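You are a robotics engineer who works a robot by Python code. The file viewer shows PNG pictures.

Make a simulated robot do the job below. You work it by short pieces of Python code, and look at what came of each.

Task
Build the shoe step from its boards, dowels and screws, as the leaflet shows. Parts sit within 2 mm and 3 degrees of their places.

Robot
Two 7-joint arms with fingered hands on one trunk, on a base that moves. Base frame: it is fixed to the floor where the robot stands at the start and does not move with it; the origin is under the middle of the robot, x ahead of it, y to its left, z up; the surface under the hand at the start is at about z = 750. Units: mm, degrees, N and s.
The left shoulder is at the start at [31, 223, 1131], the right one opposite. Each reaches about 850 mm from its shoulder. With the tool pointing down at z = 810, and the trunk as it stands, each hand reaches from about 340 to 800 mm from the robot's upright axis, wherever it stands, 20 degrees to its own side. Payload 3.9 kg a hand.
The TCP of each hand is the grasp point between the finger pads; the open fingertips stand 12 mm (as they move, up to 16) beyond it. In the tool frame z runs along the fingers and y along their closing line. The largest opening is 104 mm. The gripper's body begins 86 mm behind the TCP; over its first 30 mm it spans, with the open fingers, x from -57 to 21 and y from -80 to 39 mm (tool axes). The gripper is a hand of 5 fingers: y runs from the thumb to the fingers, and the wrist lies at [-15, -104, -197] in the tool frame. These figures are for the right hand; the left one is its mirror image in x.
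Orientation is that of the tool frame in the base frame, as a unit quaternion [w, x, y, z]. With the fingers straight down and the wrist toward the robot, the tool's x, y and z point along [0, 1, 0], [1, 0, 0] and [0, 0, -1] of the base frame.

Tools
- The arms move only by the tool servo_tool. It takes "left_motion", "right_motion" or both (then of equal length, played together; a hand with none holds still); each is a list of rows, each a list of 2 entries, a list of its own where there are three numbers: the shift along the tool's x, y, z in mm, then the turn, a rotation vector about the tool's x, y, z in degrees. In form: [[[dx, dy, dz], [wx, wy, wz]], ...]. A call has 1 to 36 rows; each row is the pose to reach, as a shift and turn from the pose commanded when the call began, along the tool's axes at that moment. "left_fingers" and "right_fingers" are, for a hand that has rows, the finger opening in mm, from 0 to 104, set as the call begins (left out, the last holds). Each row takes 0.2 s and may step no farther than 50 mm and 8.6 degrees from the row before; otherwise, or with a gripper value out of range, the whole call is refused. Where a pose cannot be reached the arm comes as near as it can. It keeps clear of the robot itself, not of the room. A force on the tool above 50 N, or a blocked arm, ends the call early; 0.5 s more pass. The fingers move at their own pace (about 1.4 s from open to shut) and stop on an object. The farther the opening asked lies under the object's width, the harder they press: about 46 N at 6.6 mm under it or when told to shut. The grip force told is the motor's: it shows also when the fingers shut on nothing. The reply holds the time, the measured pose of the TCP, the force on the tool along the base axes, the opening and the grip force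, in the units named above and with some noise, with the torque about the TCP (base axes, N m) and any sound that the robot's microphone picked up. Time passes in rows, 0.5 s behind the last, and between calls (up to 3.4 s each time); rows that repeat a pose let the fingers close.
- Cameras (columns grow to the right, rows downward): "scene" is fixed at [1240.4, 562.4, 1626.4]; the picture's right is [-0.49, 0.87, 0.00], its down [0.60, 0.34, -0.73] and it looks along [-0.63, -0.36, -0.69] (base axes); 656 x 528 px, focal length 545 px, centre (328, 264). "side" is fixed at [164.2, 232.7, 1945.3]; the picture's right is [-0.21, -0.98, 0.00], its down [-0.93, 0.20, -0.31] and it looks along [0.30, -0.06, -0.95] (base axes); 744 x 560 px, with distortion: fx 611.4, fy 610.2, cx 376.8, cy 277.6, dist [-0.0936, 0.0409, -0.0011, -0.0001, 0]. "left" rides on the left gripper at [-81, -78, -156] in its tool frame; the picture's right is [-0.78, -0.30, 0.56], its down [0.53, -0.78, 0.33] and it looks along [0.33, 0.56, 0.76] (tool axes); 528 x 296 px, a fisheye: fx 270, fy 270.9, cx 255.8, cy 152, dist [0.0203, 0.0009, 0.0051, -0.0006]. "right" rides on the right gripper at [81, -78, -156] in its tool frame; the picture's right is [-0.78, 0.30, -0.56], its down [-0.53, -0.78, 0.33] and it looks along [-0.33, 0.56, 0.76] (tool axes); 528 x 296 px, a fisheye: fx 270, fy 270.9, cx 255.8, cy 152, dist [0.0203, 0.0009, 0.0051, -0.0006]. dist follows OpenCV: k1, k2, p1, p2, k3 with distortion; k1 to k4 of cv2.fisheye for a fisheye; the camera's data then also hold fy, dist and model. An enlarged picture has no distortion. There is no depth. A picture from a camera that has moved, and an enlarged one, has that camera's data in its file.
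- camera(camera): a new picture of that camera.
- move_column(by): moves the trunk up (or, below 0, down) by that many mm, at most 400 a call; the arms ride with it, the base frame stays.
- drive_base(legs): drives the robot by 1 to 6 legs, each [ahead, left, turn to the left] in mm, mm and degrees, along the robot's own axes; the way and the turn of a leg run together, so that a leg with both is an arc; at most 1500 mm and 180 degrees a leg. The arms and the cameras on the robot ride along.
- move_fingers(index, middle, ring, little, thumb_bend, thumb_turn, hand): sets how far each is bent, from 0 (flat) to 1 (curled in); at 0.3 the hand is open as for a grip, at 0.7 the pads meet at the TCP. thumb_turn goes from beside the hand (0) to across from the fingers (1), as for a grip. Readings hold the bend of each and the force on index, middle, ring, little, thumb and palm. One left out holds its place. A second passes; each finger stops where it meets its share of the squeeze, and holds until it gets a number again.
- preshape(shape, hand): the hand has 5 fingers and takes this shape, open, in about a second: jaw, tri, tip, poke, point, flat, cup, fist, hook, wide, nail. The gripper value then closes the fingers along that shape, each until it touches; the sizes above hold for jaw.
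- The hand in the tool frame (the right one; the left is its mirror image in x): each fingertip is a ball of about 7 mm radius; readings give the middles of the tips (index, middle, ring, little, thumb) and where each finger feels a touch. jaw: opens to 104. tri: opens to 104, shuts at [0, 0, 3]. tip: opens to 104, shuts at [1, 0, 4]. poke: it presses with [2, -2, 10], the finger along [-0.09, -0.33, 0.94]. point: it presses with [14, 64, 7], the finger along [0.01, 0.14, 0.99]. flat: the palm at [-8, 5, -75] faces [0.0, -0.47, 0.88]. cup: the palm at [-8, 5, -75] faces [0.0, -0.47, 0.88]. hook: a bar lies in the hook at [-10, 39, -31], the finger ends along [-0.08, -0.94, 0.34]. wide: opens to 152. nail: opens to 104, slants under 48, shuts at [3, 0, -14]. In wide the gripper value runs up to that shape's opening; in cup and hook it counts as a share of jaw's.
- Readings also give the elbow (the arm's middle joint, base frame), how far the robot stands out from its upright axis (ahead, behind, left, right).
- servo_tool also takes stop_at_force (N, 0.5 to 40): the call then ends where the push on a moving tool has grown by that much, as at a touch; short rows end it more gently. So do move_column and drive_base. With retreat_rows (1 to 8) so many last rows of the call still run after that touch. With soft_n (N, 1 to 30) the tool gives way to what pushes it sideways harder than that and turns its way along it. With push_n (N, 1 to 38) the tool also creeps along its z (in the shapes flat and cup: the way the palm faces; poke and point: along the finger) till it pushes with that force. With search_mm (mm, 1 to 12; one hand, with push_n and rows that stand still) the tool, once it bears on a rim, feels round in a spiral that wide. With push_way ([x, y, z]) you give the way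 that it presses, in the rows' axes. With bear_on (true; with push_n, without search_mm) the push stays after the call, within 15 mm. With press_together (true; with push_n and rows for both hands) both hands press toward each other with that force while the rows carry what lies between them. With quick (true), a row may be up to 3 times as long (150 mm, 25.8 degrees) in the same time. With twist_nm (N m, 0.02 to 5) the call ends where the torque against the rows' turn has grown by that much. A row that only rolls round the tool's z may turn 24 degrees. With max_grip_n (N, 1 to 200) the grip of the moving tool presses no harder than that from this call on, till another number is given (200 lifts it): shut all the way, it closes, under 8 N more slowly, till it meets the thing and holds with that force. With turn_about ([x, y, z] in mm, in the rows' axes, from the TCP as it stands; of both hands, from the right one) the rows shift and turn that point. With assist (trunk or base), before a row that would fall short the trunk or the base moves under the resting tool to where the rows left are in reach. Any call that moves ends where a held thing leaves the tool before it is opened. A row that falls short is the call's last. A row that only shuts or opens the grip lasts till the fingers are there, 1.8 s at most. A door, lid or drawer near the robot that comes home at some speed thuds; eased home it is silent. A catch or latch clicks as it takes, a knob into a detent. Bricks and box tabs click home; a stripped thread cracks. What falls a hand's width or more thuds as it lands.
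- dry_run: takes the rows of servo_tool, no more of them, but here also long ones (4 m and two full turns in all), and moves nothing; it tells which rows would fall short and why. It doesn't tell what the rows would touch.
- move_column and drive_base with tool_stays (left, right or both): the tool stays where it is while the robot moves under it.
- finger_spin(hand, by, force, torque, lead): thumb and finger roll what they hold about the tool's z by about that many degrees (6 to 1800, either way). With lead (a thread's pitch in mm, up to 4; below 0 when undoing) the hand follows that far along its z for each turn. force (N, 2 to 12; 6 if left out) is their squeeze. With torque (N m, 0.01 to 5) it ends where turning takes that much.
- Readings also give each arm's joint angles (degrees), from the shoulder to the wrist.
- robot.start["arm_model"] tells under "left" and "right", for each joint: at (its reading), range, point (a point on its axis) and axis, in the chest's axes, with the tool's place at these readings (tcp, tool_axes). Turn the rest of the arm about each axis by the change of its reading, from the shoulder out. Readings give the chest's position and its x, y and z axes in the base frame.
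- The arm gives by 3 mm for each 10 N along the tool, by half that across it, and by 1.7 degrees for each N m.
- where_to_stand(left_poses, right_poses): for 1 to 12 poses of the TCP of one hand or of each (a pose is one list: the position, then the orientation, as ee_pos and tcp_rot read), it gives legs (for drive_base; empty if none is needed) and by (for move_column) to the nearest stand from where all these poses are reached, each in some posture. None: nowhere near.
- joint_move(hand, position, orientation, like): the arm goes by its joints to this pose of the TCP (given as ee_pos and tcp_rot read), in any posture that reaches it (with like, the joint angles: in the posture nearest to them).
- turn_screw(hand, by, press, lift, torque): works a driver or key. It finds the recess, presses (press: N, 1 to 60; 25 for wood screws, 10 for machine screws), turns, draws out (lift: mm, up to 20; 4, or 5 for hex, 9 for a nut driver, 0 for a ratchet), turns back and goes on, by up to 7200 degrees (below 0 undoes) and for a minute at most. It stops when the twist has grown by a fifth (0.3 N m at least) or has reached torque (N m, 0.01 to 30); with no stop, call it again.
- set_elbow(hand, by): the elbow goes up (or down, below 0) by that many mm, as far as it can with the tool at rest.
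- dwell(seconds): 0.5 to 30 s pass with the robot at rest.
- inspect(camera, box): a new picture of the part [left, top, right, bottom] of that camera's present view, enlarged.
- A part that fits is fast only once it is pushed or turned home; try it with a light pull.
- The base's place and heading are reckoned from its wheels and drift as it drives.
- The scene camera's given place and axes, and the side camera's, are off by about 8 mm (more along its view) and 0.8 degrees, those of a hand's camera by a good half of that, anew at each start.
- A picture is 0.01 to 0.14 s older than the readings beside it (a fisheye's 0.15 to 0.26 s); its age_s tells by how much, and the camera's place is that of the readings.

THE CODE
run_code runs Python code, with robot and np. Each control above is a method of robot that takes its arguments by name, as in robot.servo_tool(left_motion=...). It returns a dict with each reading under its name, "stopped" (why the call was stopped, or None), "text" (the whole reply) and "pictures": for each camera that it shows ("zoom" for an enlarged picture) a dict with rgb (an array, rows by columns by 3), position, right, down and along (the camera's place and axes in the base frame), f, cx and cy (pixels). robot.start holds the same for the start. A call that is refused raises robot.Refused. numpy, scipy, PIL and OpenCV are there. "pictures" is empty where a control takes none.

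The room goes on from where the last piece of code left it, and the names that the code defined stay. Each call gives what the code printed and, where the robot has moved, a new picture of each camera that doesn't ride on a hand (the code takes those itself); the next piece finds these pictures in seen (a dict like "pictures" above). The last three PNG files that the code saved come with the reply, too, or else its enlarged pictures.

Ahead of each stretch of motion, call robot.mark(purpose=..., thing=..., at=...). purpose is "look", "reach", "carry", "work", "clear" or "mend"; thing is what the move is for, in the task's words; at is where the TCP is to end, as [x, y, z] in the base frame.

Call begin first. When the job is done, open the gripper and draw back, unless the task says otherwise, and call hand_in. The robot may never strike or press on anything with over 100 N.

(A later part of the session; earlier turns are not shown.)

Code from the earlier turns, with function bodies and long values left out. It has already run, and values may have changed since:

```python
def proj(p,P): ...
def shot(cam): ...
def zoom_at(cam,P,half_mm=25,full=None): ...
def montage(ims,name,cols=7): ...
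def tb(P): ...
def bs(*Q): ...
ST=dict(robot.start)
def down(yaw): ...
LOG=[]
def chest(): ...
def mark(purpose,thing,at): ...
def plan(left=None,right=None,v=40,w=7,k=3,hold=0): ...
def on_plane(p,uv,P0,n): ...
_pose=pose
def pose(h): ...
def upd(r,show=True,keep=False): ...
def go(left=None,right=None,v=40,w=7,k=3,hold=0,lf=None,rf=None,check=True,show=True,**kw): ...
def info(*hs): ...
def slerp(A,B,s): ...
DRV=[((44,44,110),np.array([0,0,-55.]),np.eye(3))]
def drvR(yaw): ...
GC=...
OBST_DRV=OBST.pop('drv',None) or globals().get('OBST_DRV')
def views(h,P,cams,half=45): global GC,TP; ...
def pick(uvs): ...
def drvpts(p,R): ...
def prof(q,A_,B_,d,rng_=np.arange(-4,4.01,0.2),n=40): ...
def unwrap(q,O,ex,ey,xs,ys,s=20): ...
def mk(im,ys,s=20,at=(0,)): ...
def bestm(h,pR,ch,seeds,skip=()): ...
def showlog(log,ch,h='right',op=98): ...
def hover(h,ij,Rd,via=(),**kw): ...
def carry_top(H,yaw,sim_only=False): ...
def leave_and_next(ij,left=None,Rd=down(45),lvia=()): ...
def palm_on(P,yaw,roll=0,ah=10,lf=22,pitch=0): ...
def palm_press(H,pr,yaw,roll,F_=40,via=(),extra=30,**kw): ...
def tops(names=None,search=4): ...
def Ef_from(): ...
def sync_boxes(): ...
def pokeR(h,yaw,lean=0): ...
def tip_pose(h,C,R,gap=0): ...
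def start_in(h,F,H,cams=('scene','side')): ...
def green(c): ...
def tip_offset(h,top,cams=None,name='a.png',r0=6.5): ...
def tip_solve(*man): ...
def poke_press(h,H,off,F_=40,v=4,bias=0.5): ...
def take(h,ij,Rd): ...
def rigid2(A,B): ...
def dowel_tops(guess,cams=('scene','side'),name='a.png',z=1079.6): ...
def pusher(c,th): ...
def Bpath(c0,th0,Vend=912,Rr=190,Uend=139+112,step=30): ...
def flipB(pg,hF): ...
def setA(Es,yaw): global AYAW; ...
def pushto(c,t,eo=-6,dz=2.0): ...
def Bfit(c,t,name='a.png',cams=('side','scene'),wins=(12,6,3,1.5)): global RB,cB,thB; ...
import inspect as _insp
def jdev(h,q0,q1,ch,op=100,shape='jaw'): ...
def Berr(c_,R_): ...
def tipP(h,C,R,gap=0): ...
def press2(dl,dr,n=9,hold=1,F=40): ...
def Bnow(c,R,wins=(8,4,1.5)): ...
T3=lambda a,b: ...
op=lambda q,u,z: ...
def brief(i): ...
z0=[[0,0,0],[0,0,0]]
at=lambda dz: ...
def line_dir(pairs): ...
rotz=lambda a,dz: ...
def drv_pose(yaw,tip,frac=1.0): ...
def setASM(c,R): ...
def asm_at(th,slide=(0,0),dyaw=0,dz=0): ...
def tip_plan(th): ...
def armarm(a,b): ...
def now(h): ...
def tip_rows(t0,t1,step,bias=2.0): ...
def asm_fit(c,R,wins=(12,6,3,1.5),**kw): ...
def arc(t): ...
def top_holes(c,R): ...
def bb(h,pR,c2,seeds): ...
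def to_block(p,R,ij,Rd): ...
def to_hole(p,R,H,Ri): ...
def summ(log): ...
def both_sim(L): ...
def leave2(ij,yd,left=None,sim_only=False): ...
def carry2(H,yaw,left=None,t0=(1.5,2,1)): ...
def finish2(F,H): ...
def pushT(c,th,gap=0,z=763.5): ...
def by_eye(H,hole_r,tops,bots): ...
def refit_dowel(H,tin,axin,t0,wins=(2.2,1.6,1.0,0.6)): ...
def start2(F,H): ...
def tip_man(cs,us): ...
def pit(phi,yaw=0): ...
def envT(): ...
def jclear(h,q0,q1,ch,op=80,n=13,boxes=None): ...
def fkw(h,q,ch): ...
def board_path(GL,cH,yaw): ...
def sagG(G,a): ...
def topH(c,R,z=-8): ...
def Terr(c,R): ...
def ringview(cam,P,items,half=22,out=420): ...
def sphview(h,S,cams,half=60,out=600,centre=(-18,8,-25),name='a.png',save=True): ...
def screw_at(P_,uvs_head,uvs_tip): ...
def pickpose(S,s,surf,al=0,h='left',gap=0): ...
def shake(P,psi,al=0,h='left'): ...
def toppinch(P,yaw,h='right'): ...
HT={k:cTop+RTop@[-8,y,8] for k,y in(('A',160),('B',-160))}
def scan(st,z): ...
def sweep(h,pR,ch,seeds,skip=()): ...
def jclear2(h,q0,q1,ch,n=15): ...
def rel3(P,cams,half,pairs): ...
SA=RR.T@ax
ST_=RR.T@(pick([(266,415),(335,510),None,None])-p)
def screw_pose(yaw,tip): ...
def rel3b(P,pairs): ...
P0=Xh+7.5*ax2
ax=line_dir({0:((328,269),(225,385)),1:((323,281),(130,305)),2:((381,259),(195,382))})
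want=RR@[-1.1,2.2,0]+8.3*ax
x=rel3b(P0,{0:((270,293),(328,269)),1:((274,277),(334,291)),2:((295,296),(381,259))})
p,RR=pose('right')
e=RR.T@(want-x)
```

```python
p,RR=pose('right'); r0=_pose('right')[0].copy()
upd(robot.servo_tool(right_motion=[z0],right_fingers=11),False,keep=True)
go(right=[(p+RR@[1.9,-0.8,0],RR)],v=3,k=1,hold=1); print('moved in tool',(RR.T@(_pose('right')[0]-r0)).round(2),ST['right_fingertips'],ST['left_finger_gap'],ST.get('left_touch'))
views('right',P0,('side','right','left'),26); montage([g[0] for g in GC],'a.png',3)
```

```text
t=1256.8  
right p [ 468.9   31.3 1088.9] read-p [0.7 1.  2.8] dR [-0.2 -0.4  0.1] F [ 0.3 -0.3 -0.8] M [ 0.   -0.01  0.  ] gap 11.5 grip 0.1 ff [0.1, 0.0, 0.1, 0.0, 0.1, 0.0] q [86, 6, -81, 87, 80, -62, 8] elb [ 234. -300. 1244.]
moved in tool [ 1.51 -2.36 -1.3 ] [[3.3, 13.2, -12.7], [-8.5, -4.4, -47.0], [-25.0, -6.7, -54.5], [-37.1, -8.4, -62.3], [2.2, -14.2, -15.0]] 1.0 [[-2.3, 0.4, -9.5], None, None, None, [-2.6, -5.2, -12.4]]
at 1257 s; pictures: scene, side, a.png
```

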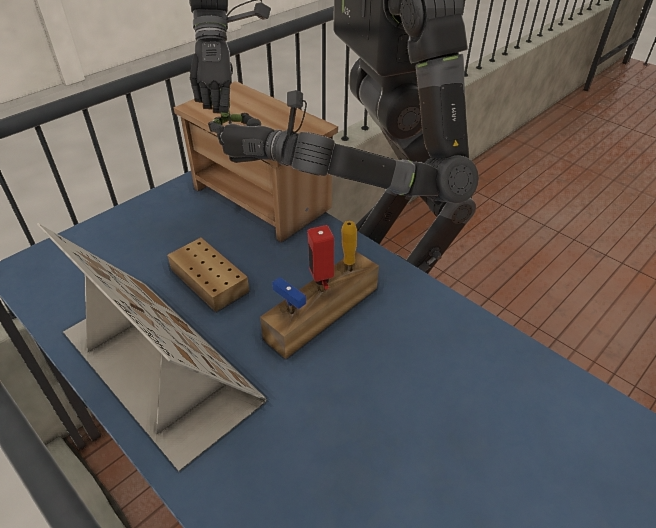

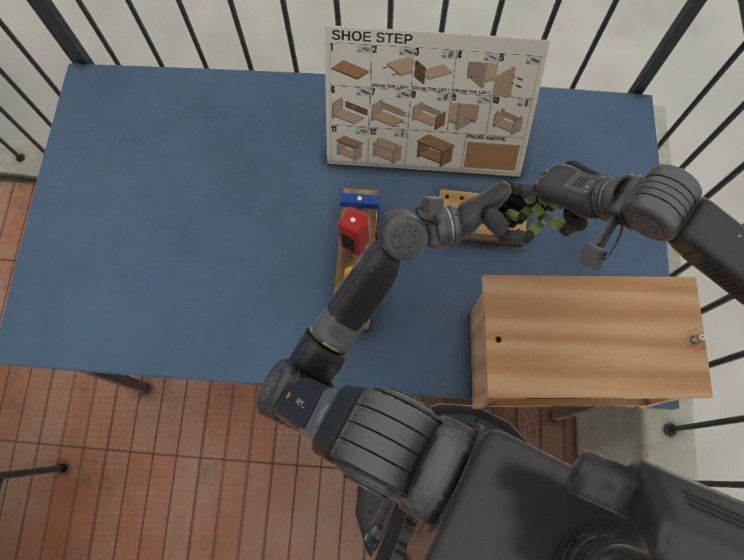

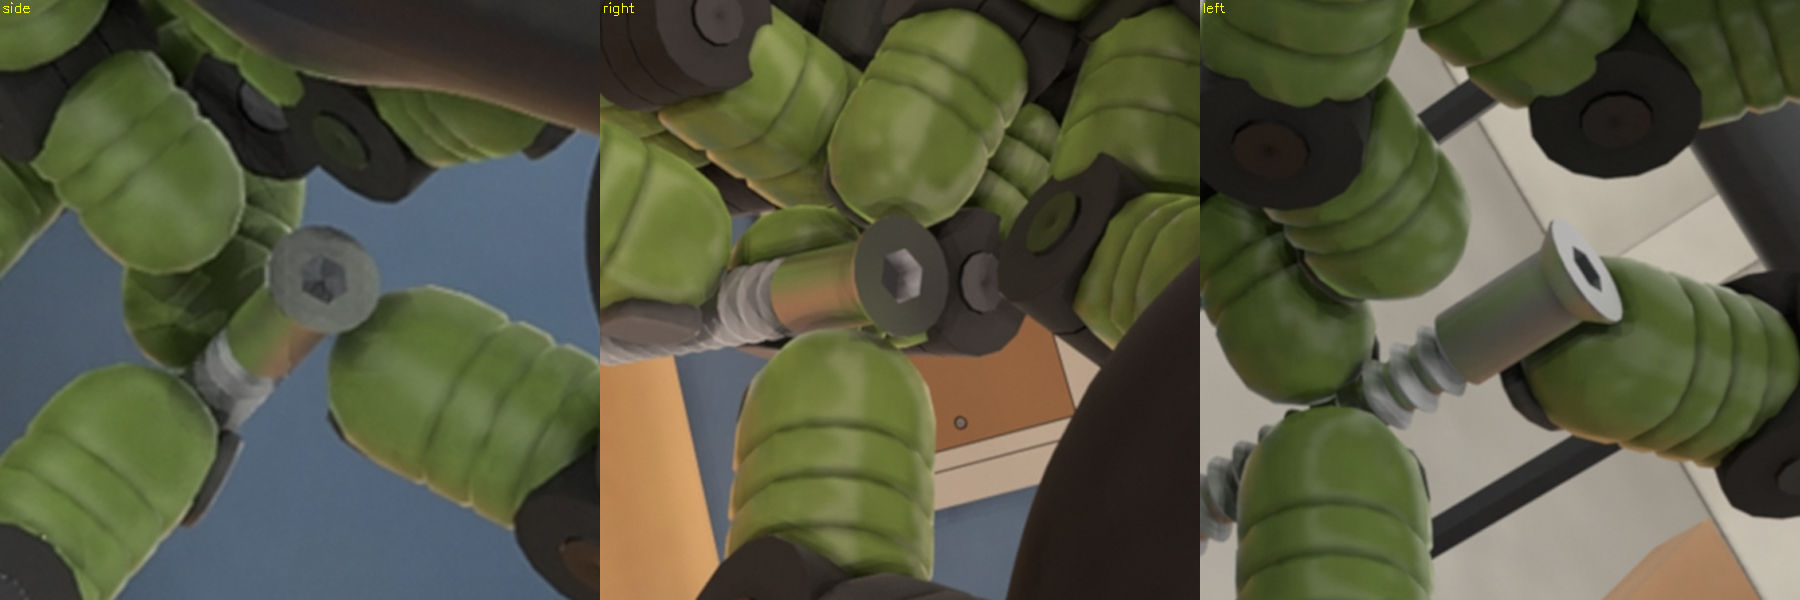

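```python
x=rel3b(P0,{0:((288,282),(325,280)),1:((271,286),(302,276)),2:((296,278),(387,270))})
ax=line_dir({0:((325,280),(225,385)),1:((302,276),(115,307)),2:((387,270),(197,385))})
p,RR=pose('right'); xt=RR.T@x; at_=RR.T@ax; print('now in tool',xt.round(2),'axis',at_.round(3),'off axis',(xt-at_*(xt@at_)).round(2))
```

```text
rel [ 3.4   0.55 -8.26] res [ 0.4  -0.07  0.26 -0.36 -0.18  0.46]
now in tool [-2.25  2.61  8.26] axis [0.06 0.09 0.99] off axis [-2.76  1.89  0.01]
at 1257 s; pictures: none, as the robot has not moved
```

```python
def nudge(h,e,tol=0.7,tries=3,axes=(0,)):
    p,R=pose(h); goal=_pose(h)[0]+R@e
    for k in range(tries):
        p,R=pose(h); d=goal-_pose(h)[0]; dt=R.T@d
        if k and max(abs(dt[a]) for a in axes)<tol: break
        go(**{h:[(p+(d if k==0 else 0.7*d),R)]},v=4,k=1,hold=1,show=False); print('left to go (tool)',(R.T@(goal-_pose(h)[0])).round(2))
nudge('right',np.array([2.5,0.3,0.]))
views('right',P0,('side','right','left'),26); montage([g[0] for g in GC],'a.png',3); print(ST['right_fingertips'],ST['right_finger forces'],ST['left_finger_gap'])
```

```text
left to go (tool) [-0.22  0.46 -0.5 ]
[[3.3, 13.2, -12.7], [-8.5, -4.4, -47.0], [-25.0, -6.7, -54.5], [-37.1, -8.4, -62.3], [2.2, -14.2, -15.0]] [0.1, 0.0, 0.1, 0.1, 0.0, 0.0] 1.0
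at 1257 s; pictures: scene, side, a.png
```

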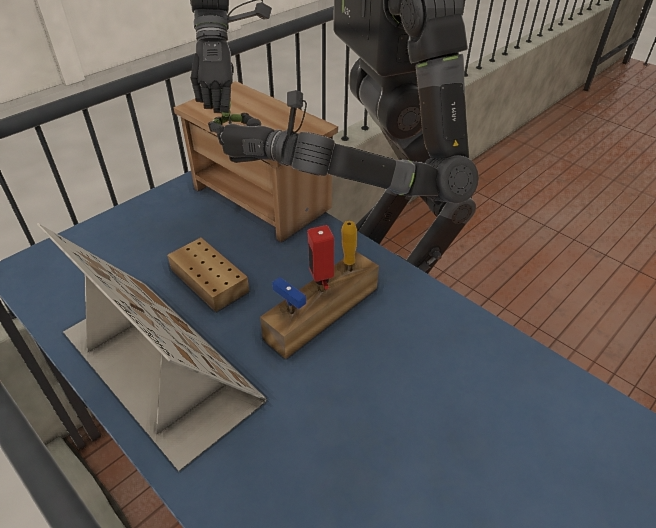

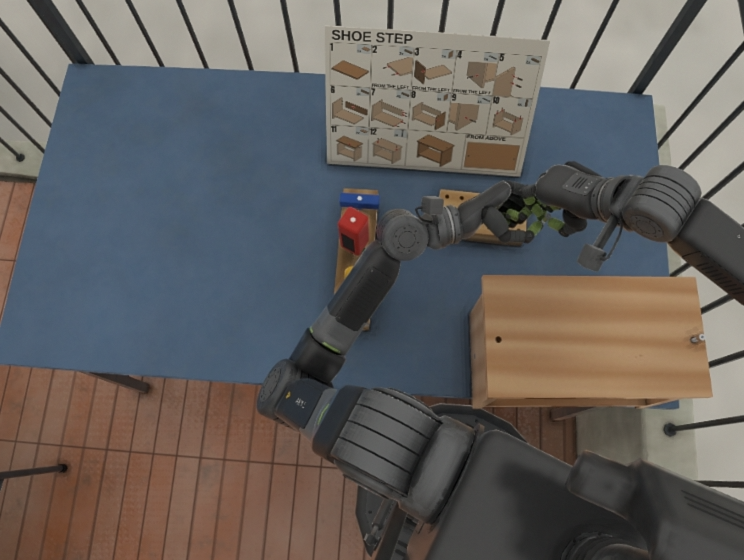

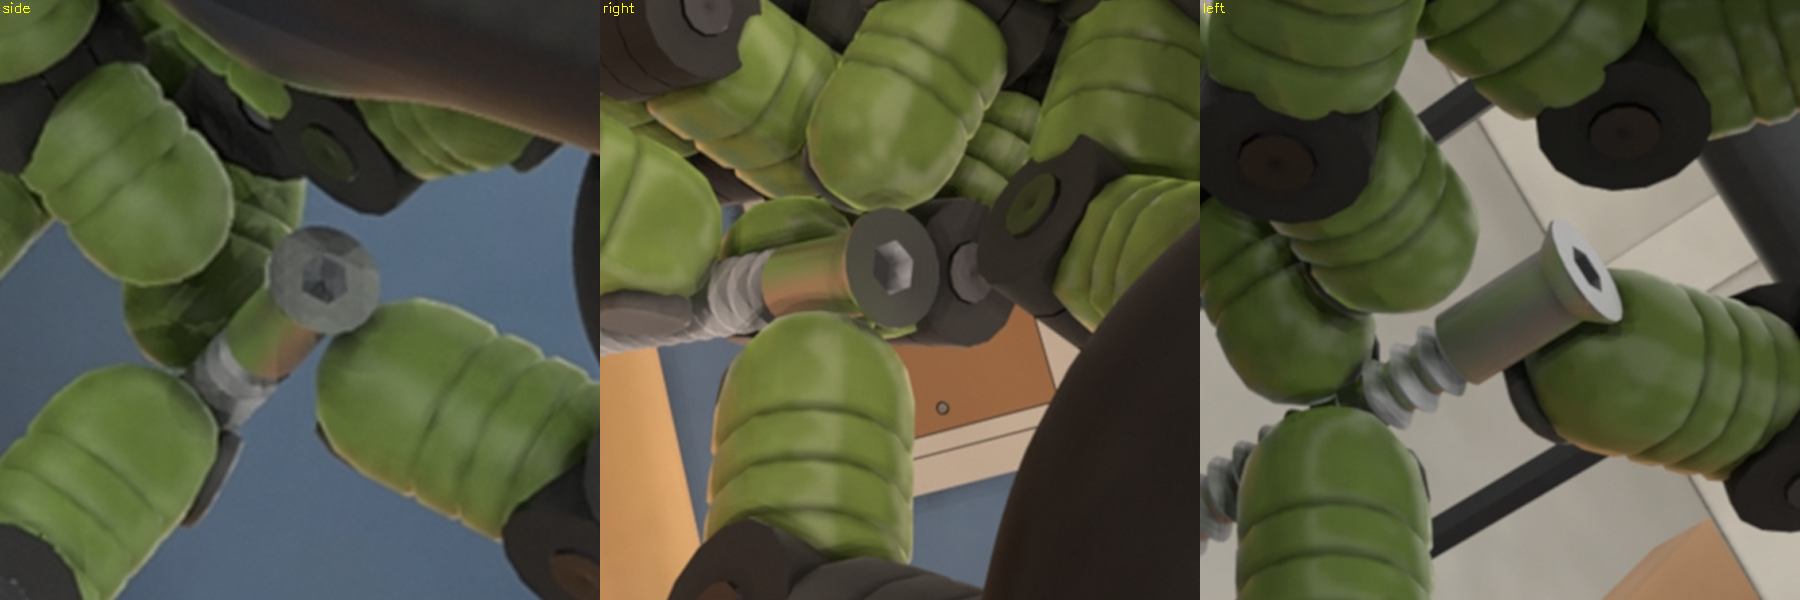

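```python
print(P0, pose('left')[0], pose('right')[0])
```

```text
[ 470.15   32.09 1101.7 ] [ 465.43   25.98 1080.76] [ 467.19   33.18 1088.86]
at 1257 s; pictures: none, as the robot has not moved
```

```python
views('right',P0,('right','side','left'),22)
montage([g[0] for g in GC],'a.png') if 'montage' in globals() else None
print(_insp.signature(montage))
```

```text
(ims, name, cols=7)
at 1257 s; pictures: a.png
```

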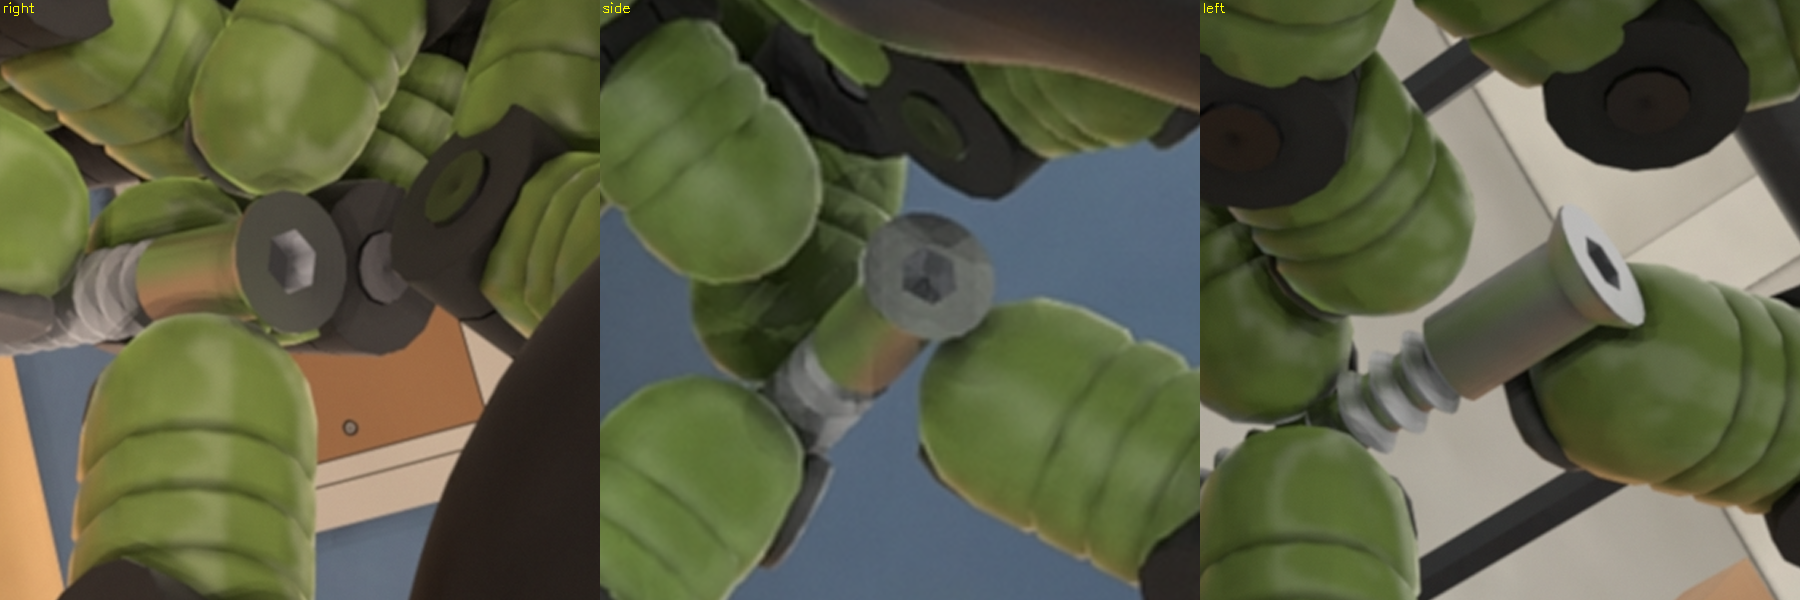

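```python
mark('reach','second screw',pose('right')[0])
r=upd(robot.servo_tool(right_motion=[z0]*7,right_fingers=0,max_grip_n=5),True,keep=True)
print(r['text'])
views('right',P0,('right','side','left'),22)
montage([g[0] for g in GC],'a.png')
```

```text
t=1259.3  {'left_mean force': [-0.23, -0.1, 0.11], 'right_mean force': [0.12, 0.15, 0.04], 'right_touch': [[2.6, 1.2, -11.6], None, None, None, [1.2, -4.5, -16.0]]}
time_s: 1259.3
left_ee_pos: [451.5, -110.1, 1081.3]
left_tcp_rot: [0.303, 0.656, 0.323, -0.612]
left_wrist_force: [-0.6, -0.1, 0.9]
left_mean force: [-0.23, -0.1, 0.11]
left_moment: [-0.02, 0.04, 0.02]
left_finger_gap: 1.0
left_grasp_force: 4.8
left_shape: nail
left_bend: [0.76, 1.0, 1.0, 1.0, 0.5, 1.0]
left_finger forces: [4.4, 0.0, 0.0, 0.1, 4.3, 0.1]
left_fingertips: [[-4.5, 6.3, -15.1], [8.0, -2.7, -57.2], [25.4, -4.3, -64.8], [37.4, -5.5, -68.5], [-2.9, -10.1, -15.1]]
left_touch: [[-2.1, 1.6, -9.7], -, -, -, [-3.5, -5.2, -11.1]]
left_joint angles: [-2.2, 29.2, 4.1, 116.4, 93.5, -46.4, 33.1]
left_elbow: [299.0, 326.0, 977.5]
right_ee_pos: [458.3, -104.0, 1091.1]
right_tcp_rot: [0.002, 0.479, 0.878, 0.0]
right_wrist_force: [0.3, 1.3, -0.1]
right_mean force: [0.12, 0.15, 0.04]
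right_moment: [0.01, 0.01, 0.03]
right_finger_gap: 2.8
right_grasp_force: 4.7
right_shape: nail
right_bend: [0.75, 0.99, 1.0, 1.0, 0.5, 1.0]
right_finger forces: [4.2, 0.1, 0.0, 0.1, 3.5, 0.1]
right_fingertips: [[4.0, 5.9, -14.3], [-9.5, -1.9, -56.9], [-25.0, -6.2, -63.0], [-36.3, -6.6, -68.7], [3.0, -10.8, -15.4]]
right_touch: [[2.6, 1.2, -11.6], -, -, -, [1.2, -4.5, -16.0]]
right_joint angles: [85.7, 5.5, -80.6, 87.5, 79.6, -61.9, 8.5]
right_elbow: [136.4, -354.6, 1245.4]
right joints allow a turn about the tool's z of: [120.0, -80.0]
trunk travel left (down, up): [-382.0, 10.0]
robot x, y, heading: [33.3, 46.1, -40.6]
stands out: [485.0, 311.0, 454.0, 294.0]
chest position: [13.2, 66.7, 1265.8]
chest axes: [[0.7571, -0.6533, -0.0015], [0.6533, 0.7571, -0.0007], [0.0016, -0.0004, 1.0]]
at 1259 s; pictures: scene, side, a.png
```

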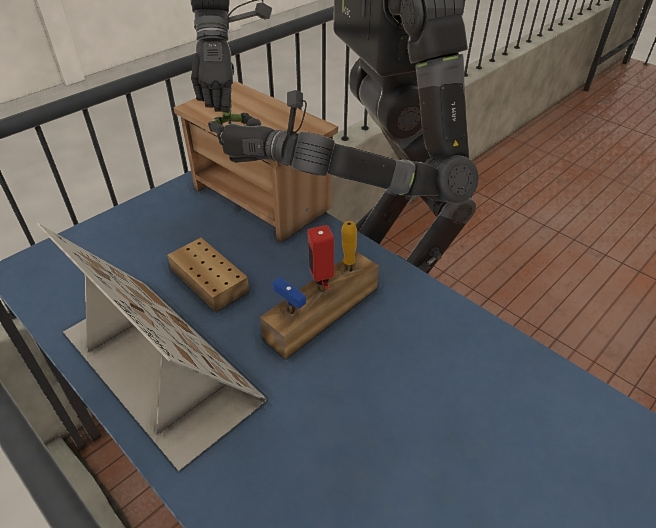

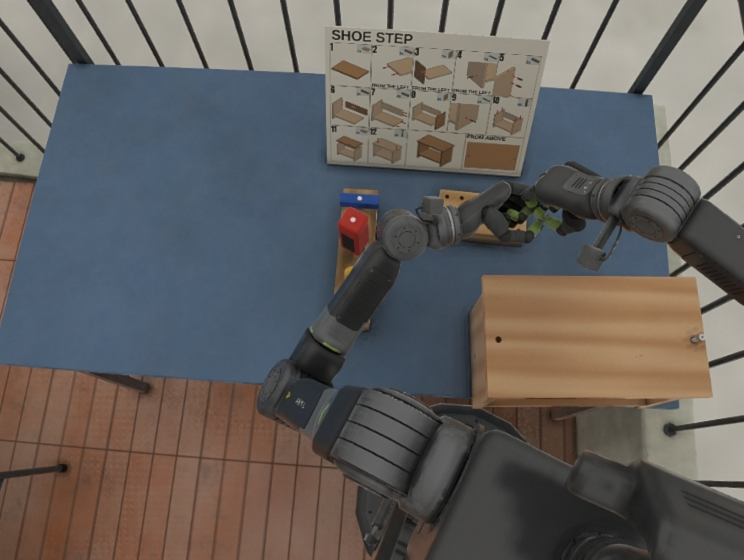

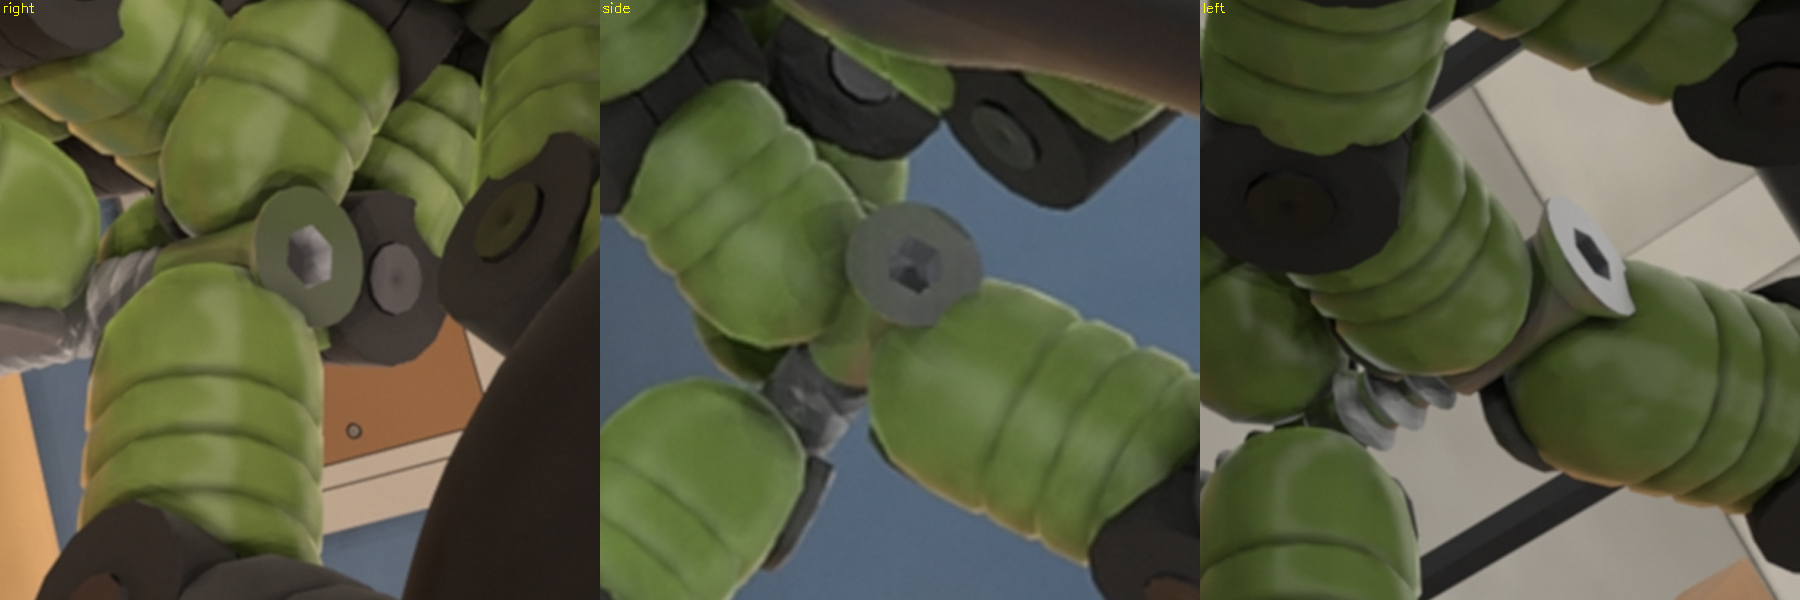

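```python
import re
def fld(t,k):
    m=re.search(r'^'+re.escape(k)+r': (.*)$',t,re.M); return m.group(1) if m else None
for i in range(len(LOG)-70,len(LOG)):
    t=LOG[i]
    if fld(t,'right_shape')=='nail' and fld(t,'right_touch') and not fld(t,'right_touch').startswith('[-, -, -, -, -'):
        ft=eval(fld(t,'right_fingertips'))
        print(i,fld(t,'time_s'),fld(t,'right_finger_gap'),fld(t,'right_touch'),ft[0],ft[4],'L',fld(t,'left_finger_gap'))
```

```text
438 1209.5 2.4 [[3.1, 1.4, -8.6], -, -, -, [4.2, -4.9, -15.0]] [4.1, 7.2, -13.1] [3.1, -10.4, -15.2] L 0.2
439 1211.2 2.4 [[3.1, 0.2, -11.2], -, -, -, [3.6, -4.9, -13.0]] [4.0, 6.4, -13.0] [3.1, -10.4, -15.2] L 18.7
440 1212.5 1.9 [[2.8, 0.8, -9.9], -, -, -, [2.6, -6.1, -12.1]] [5.4, 6.0, -12.4] [3.1, -10.4, -15.2] L 18.7
441 1217.7 1.4 [[2.3, 1.3, -10.7], -, -, -, [4.0, -6.6, -11.9]] [5.4, 6.0, -12.4] [3.1, -10.4, -15.2] L 18.8
442 1220.2 1.6 [[3.9, 0.8, -10.3], -, -, -, [4.2, -5.8, -11.2]] [5.4, 6.0, -12.4] [3.1, -10.4, -15.2] L 18.8
458 1249.8 2.5 [[0.2, 0.9, -7.6], -, -, -, [0.5, -6.7, -17.7]] [3.6, 6.4, -12.8] [3.0, -12.3, -14.9] L 0.5
462 1254.9 2.3 [[4.8, 0.4, -10.0], -, -, -, [5.4, -6.3, -16.9]] [3.4, 6.2, -13.6] [2.0, -11.4, -14.9] L 0.6
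466 1259.3 2.8 [[2.6, 1.2, -11.6], -, -, -, [1.2, -4.5, -16.0]] [4.0, 5.9, -14.3] [3.0, -10.8, -15.4] L 1.0
at 1259 s; pictures: none, as the robot has not moved
```

```python
T=[]
for k in range(8):
    r=robot.camera(camera='right')
    if 'right_touch' in r: T.append([r['right_touch'][0],r['right_touch'][4],r['right_fingertips'][0],r['right_fingertips'][4]])
print(r.keys()); print(np.array(T).mean(0) if T else None, np.array(T).std(0) if T else None)
```

```text
dict_keys(['stopped', 'text', 'taken', 'pictures'])
None None
at 1259 s; pictures: none, as the robot has not moved
```

```python
l,RL=pose('left')
mark('clear','second screw',l+RL@[12,0,-42])
r=upd(robot.servo_tool(left_motion=[z0]*2,left_fingers=19),True,keep=True)
print(fld(r['text'],'right_touch'),fld(r['text'],'right_finger_gap'),fld(r['text'],'left_finger_gap'))
r=go(left=[(l+RL@[4,0,-8],RL),(l+RL@[12,0,-42],RL)],v=12,k=2)
print(fld(r['text'],'right_touch'),fld(r['text'],'right_finger_gap'))
pr,RR=pose('right')
PS=pr+RR@[3,-2,0]
views('right',PS,('right','side','left','scene'),32)
montage([g[0] for g in GC],'a.png',cols=2)
```

```text
t=1261.0  {'left_mean force': [-0.22, 0.05, 0.03], 'right_mean force': [0.03, 0.22, 0.04], 'right_touch': [[3.0, 1.8, -14.0], None, None, None, [2.6, -3.9, -14.8]]}
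[[3.0, 1.8, -14.0], -, -, -, [2.6, -3.9, -14.8]] 2.5 19.1
t=1262.4  {'right_touch': [[2.9, 2.5, -14.1], None, None, None, [2.2, -5.6, -14.5]]}
left p [ 480.    66.1 1071.7] read-p [-1.3 -0.4  0.3] dR [-0.1 -0.1 -0.2] F [ 0.2 -0.4  0.3] M [0.   0.03 0.  ] gap 19.1 grip 0.1 ff [0.0, 0.0, 0.0, 0.0, 0.0, 0.0] q [-4, 31, 10, 112, 102, -51, 26] elb [185. 409. 986.]
[[2.9, 2.5, -14.1], -, -, -, [2.2, -5.6, -14.5]] 2.7
at 1262 s; pictures: scene, side, a.png
```

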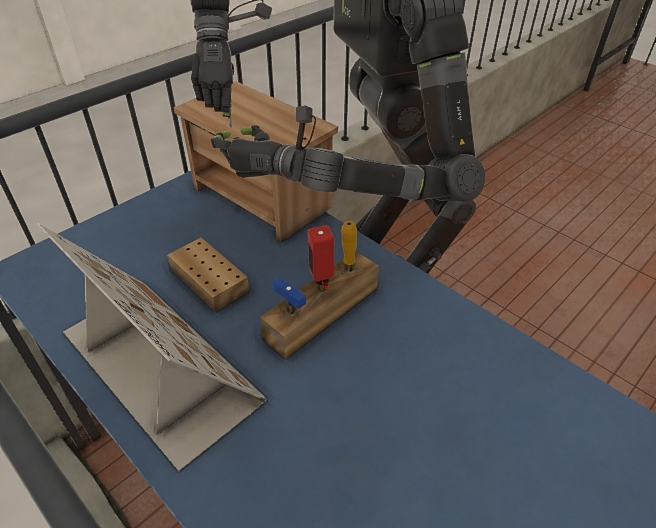

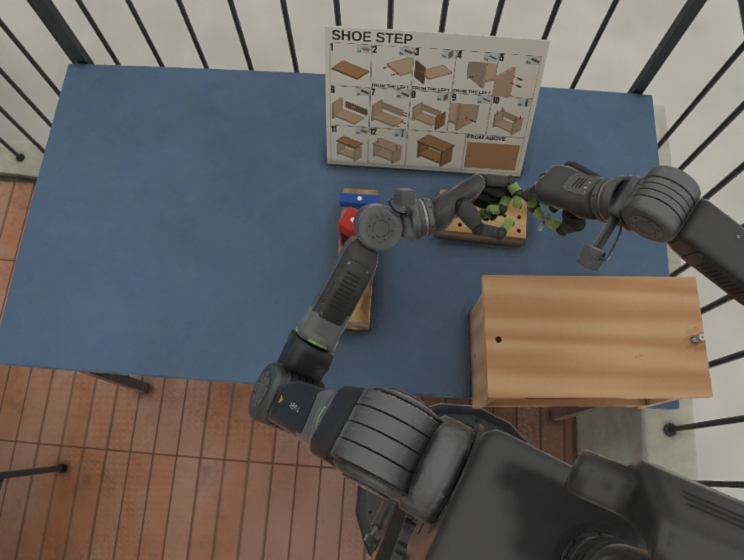

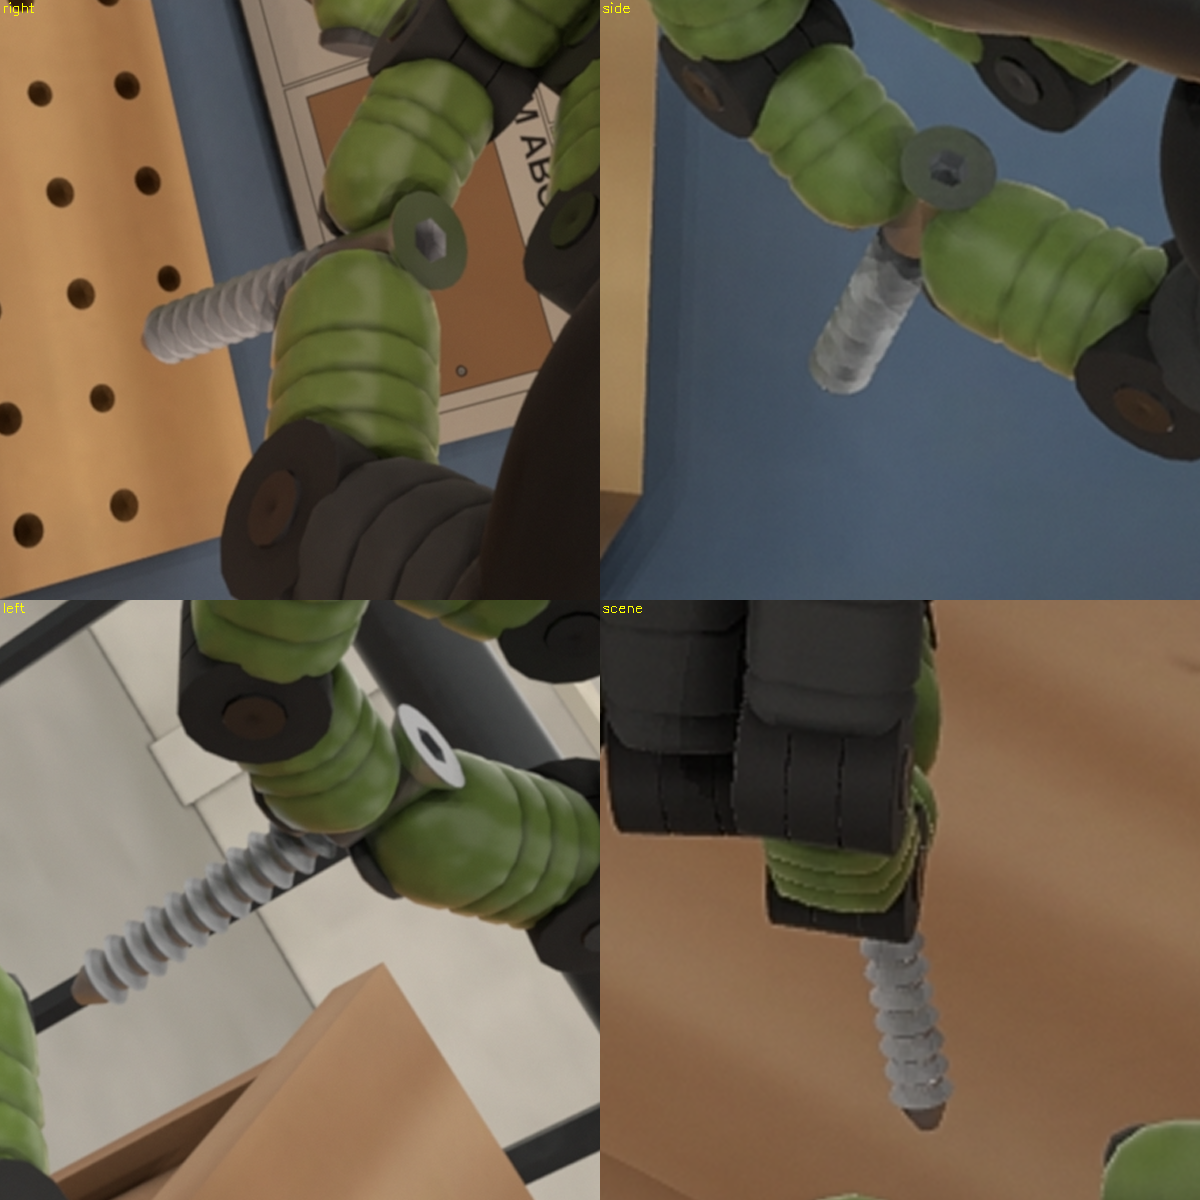

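```python
d=line_dir({0:((430,241),(168,333)),1:((348,167),(238,366)),2:((431,144),(78,394)),3:((290,340),(326,528))})
print(d, RR.T@d)
hd_=pick([(430,241),(348,167),(431,144),None]); tp_=pick([(150,340),(230,380),(78,394),(326,528)])
print(RR.T@(hd_-pr),RR.T@(tp_-pr), np.linalg.norm(tp_-hd_),(tp_-hd_)/np.linalg.norm(tp_-hd_))
print('old',SA,ST_)
```

```text
[-0.07 -0.01 -1.  ] [ 0.05 -0.05  1.  ]
[ 469.26   34.37 1109.25] [2.51, 0.91, 1.65]
[ 464.6    34.12 1060.67] [2.86, 1.12, 2.07, 1.53]
[ -0.83   2.24 -20.4 ] [ 2.59 -0.95 28.19] 48.8088878243884 [-0.1  -0.01 -1.  ]
old [-0.   -0.08  1.  ] [ 1.79 -4.58 25.33]
at 1262 s; pictures: none, as the robot has not moved
```

```python
from PIL import Image
st=robot.start['pictures']
print(st.keys())
def crop(p,P,half,size=600):
    u=proj(p,P)[0]; s=half*p['f']/np.linalg.norm(p['position']-P)
    im=Image.fromarray(p['rgb']).transform((size,size),Image.EXTENT,(u[0]-s,u[1]-s,u[0]+s,u[1]+s),Image.BICUBIC); return np.array(im)
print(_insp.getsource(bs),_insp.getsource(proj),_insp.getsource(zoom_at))
Image.fromarray(np.concatenate([np.array(Image.fromarray(st['side']['rgb']).resize((930,700))),np.array(Image.fromarray(st['scene']['rgb']).resize((870,700)))],1)).save('b.png')
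```

```text
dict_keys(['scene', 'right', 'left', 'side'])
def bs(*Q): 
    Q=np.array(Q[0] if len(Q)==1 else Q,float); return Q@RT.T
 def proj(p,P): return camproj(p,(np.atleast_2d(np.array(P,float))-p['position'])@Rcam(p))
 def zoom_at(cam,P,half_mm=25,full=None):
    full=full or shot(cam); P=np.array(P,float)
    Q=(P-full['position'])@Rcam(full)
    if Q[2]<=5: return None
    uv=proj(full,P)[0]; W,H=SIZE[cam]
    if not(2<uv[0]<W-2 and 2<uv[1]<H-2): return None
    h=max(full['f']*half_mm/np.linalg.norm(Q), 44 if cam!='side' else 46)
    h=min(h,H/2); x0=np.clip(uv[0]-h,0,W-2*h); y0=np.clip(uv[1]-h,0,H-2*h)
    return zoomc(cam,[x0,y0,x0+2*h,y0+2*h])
at 1262 s; pictures: b.png
```

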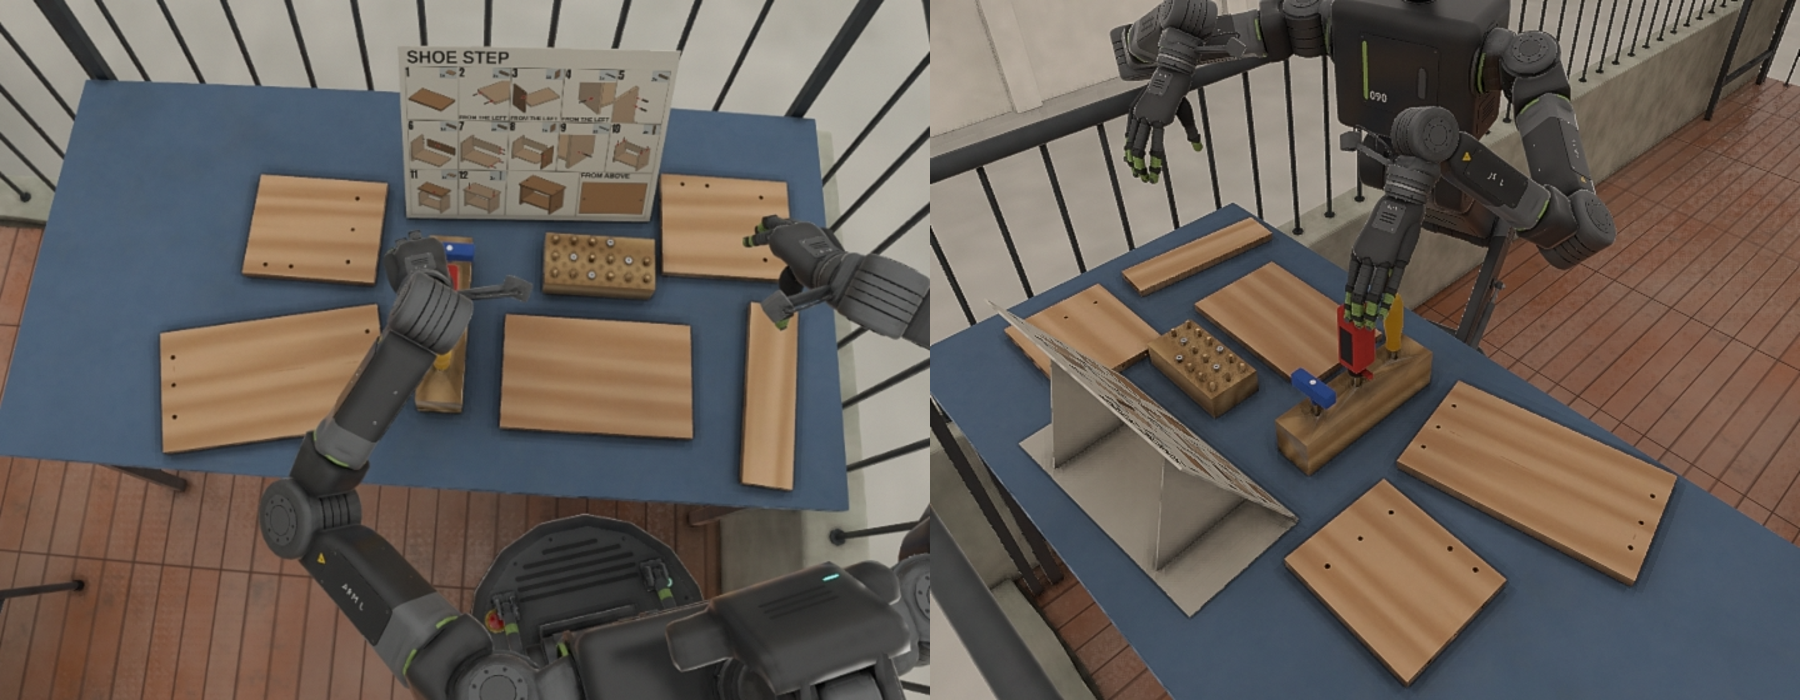

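```python
SA=RR.T@d; SA=SA/np.linalg.norm(SA); ST_=np.array([2.3,-1.5,27.0])
sc=shot('scene')
def cr(rgb,u,s,size=600): return np.array(Image.fromarray(rgb).transform((size,size),Image.EXTENT,(u[0]-s,u[1]-s,u[0]+s,u[1]+s),Image.BICUBIC))
a=cr(st['scene']['rgb'],(321,262),45); b=cr(sc['rgb'],(321,262),45)
z=robot.inspect(camera='scene',box=[276,217,366,307])['pictures']['zoom']['rgb']
c=np.array(Image.fromarray(z).resize((600,600)))
Image.fromarray(np.concatenate([a,b,c],1)).save('b.png')
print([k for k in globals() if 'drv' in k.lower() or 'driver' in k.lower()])
```

```text
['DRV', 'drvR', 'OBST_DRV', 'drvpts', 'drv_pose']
at 1262 s; pictures: b.png
```

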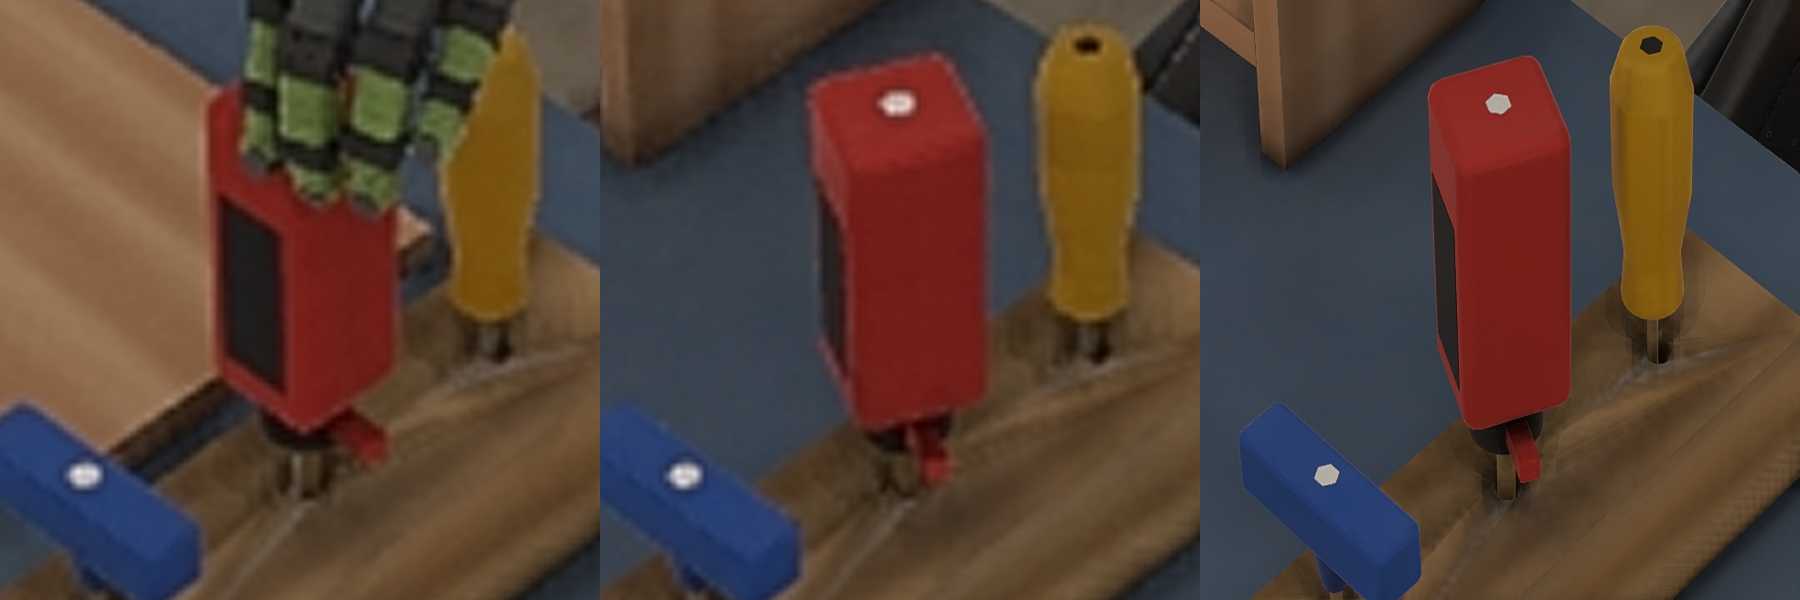

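```python
def uvz(x,y): return (276+(x-1200)/600*90, 217+y/600*90)
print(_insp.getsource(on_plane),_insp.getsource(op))
def pl(uv,z,p=sc):
    X=on_plane(p,np.array(uv,float),z); return tb(np.array(X).reshape(-1,3)[0])
for a,b,z in [((1440,80),(1525,56),975),((1470,168),(1562,140),974),((1475,429),(1563,403),868)]:
    A=pl(uvz(*a),z);B=pl(uvz(*b),z); print(A.round(1),B.round(1),np.degrees(np.arctan2(*(A-B)[[1,0]])))
def uvs(x,y): return (276+x/600*90, 217+y/600*90)
for a,b,z in [((312,430),(392,375),868),((220,372),(290,425),868)]:
    A=pl(uvs(*a),z);B=pl(uvs(*b),z); print(A.round(1),B.round(1),np.degrees(np.arctan2(*(A-B)[[1,0]])))
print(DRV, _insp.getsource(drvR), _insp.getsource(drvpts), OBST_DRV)
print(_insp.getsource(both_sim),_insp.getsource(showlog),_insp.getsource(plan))
```

```text
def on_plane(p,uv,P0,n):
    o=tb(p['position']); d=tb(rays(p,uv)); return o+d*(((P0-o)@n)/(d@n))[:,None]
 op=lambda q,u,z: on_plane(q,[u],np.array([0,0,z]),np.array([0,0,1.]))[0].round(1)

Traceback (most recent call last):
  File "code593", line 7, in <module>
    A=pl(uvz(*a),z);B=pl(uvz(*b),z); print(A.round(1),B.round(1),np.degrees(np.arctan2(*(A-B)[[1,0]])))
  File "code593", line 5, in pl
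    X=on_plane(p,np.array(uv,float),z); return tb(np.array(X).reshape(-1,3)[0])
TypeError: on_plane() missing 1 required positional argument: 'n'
at 1262 s; pictures: none, as the robot has not moved
```

```python
def pl(uv,z,p=sc): return op(p,uv,z)
for a,b,z in [((1440,80),(1525,56),975),((1470,168),(1562,140),974),((1475,429),(1563,403),868)]:
    A=pl(uvz(*a),z);B=pl(uvz(*b),z); print(A.round(1),B.round(1),np.degrees(np.arctan2(*(A-B)[[1,0]])))
def uvs(x,y): return (276+x/600*90, 217+y/600*90)
for a,b,z in [((312,430),(392,375),868),((220,372),(290,425),868)]:
    A=pl(uvs(*a),z);B=pl(uvs(*b),z); print(A.round(1),B.round(1),np.degrees(np.arctan2(*(A-B)[[1,0]])))
print(DRV, OBST_DRV)
```

```text
[503.1 310.9 975. ] [478.7 320.3 975. ] -21.068974931931265
[522.8 342.9 974. ] [496.6 352.5 974. ] -20.12345107774305
[518.9 339.5 868. ] [492.8 350.3 868. ] -22.47943439710316
[511.5 347.6 868. ] [478.2 348.1 868. ] -0.8602323469173486
[513.5 310.7 868. ] [514.6 341.5 868. ] -92.04540848888726
[((44, 44, 110), array([  0.,   0., -55.]), array([[1., 0., 0.],
       [0., 1., 0.],
       [0., 0., 1.]]))] ((498, 330, 822), (498, 330, 960), 29)
at 1262 s; pictures: none, as the robot has not moved
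```

```python
print(SA,ST_)
pl_,Rl_=pose('left'); pr,RR=pose('right')
pD=np.array([499.,331.5,1045]); RD=down(-21)
for yaw in (10,20,30,40):
    pA,RA=screw_pose(yaw,HT['A']+[0,0,9])
    Wl=[(pl_+[10,80,15],slerp(Rl_,RD,0.2)),(np.array([505,260,1085.]),slerp(Rl_,RD,0.65)),(pD,RD)]
    Wr=[(pr+[-45,5,-5],slerp(RR,RA,0.3)),(pA+[20,-8,28],slerp(RR,RA,0.9)),(pA,RA)]
    L=plan(Wl,Wr,v=30,w=6); print(yaw,len(L['left'])); o=both_sim(L)
showlog(o['left'][::2],chest(),'left',20)
showlog(o['right'][::3],chest(),'right',5)
```

```text
[ 0.05 -0.05  1.  ] [ 2.3 -1.5 27. ]
10 17
left ((48, 'wrist', 'drv'), 17, np.float64(0.0), [-30, 61, 44, 127, 64, -77, 18], array([ 178.,  547., 1130.]))
right ((75, 'hand', 'top'), 18, np.float64(0.0), [81, -5, -95, 124, 41, -97, 91], array([ 252., -239., 1215.]))
arm-arm (75, 'hand', 'hand')
20 17
left ((48, 'wrist', 'drv'), 17, np.float64(0.0), [-30, 61, 44, 127, 64, -77, 18], array([ 178.,  547., 1130.]))
right ((75, 'hand', 'top'), 18, np.float64(0.0), [81, -1, -94, 125, 40, -89, 81], array([ 245., -261., 1212.]))
arm-arm (75, 'hand', 'hand')
30 17
left ((48, 'wrist', 'drv'), 17, np.float64(0.0), [-30, 61, 44, 127, 64, -77, 18], array([ 178.,  547., 1130.]))
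right ((75, 'hand', 'top'), 18, np.float64(0.0), [80, 3, -93, 126, 41, -81, 70], array([ 236., -280., 1206.]))
arm-arm (75, 'hand', 'hand')
40 17
left ((48, 'wrist', 'drv'), 17, np.float64(0.0), [-30, 61, 44, 127, 64, -77, 18], array([ 178.,  547., 1130.]))
right ((75, 'hand', 'top'), 18, np.float64(0.0), [79, 6, -92, 125, 44, -74, 58], array([ 227., -297., 1202.]))
arm-arm (74, 'hand', 'hand')
[ 481.   75. 1073.] [ -4  32  11 112 101 -51  27] elb [188. 418. 990.] dq 0 (48, 'wrist', 'drv') 208 [88] 0.0
[ 487.  119. 1082.] [ -7  41  17 114 101 -56  28] elb [ 195.  457. 1019.] dq 0 (72, 'wrist', 'drv') 246 [99] 0.0
[ 492.  163. 1086.] [-10  48  23 115 100 -60  28] elb [ 201.  490. 1053.] dq 0 (99, 'wrist', 'drv') 278 [119] 0.0
[ 497.  197. 1086.] [-12  54  28 116  96 -64  27] elb [ 204.  512. 1082.] dq 0 (111, 'hand', 'drv') 296 [138] 0.0
[ 501.  230. 1085.] [-16  59  33 117  92 -68  26] elb [ 206.  527. 1106.] dq 0 (115, 'hand', 'drv') 307 [163] 0.0
[ 504.  263. 1081.] [-19  61  38 118  86 -72  24] elb [ 203.  537. 1122.] dq 0 (118, 'hand', 'drv') 309 [187] 0.0
[ 502.  291. 1068.] [-23  62  41 121  78 -75  21] elb [ 195.  542. 1128.] dq 0 (111, 'hand', 'drv') 303 [203] 0.0
[ 500.  318. 1053.] [-28  61  43 125  69 -77  19] elb [ 184.  546. 1130.] dq 0 (101, 'hand', 'drv') 291 [220] 0.0
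[ 499.  332. 1045.] [-30  61  44 127  64 -77  18] elb [ 178.  547. 1130.] dq 0 (95, 'hand', 'drv') 283 [230] 0.0
[ 463.   34. 1088.] [ 85   6 -81  89  79 -62  10] elb [ 232. -300. 1242.] dq 0 (148, 'hand', 'top') 199 [94] 0.0
[ 430.   38. 1084.] [ 85   9 -82  99  73 -62  20] elb [ 225. -314. 1242.] dq 0 (136, 'hand', 'top') 192 [82] 0.0
[ 395.   48. 1076.] [ 85  10 -84 108  66 -63  32] elb [ 222. -319. 1238.] dq 0 (124, 'hand', 'top') 164 [72] 0.0
[ 361.   61. 1065.] [ 84  10 -86 115  59 -67  42] elb [ 223. -316. 1232.] dq 0 (114, 'hand', 'top') 121 [62] 0.0
[ 328.   73. 1053.] [ 82   8 -88 122  52 -71  52] elb [ 226. -307. 1222.] dq 0 (102, 'hand', 'top') 79 [50] 0.0
[ 307.   82. 1029.] [ 79   6 -91 125  45 -73  58] elb [ 227. -298. 1204.] dq 0 (79, 'hand', 'top') 53 [26] 0.0
at 1262 s; pictures: none, as the robot has not moved
```

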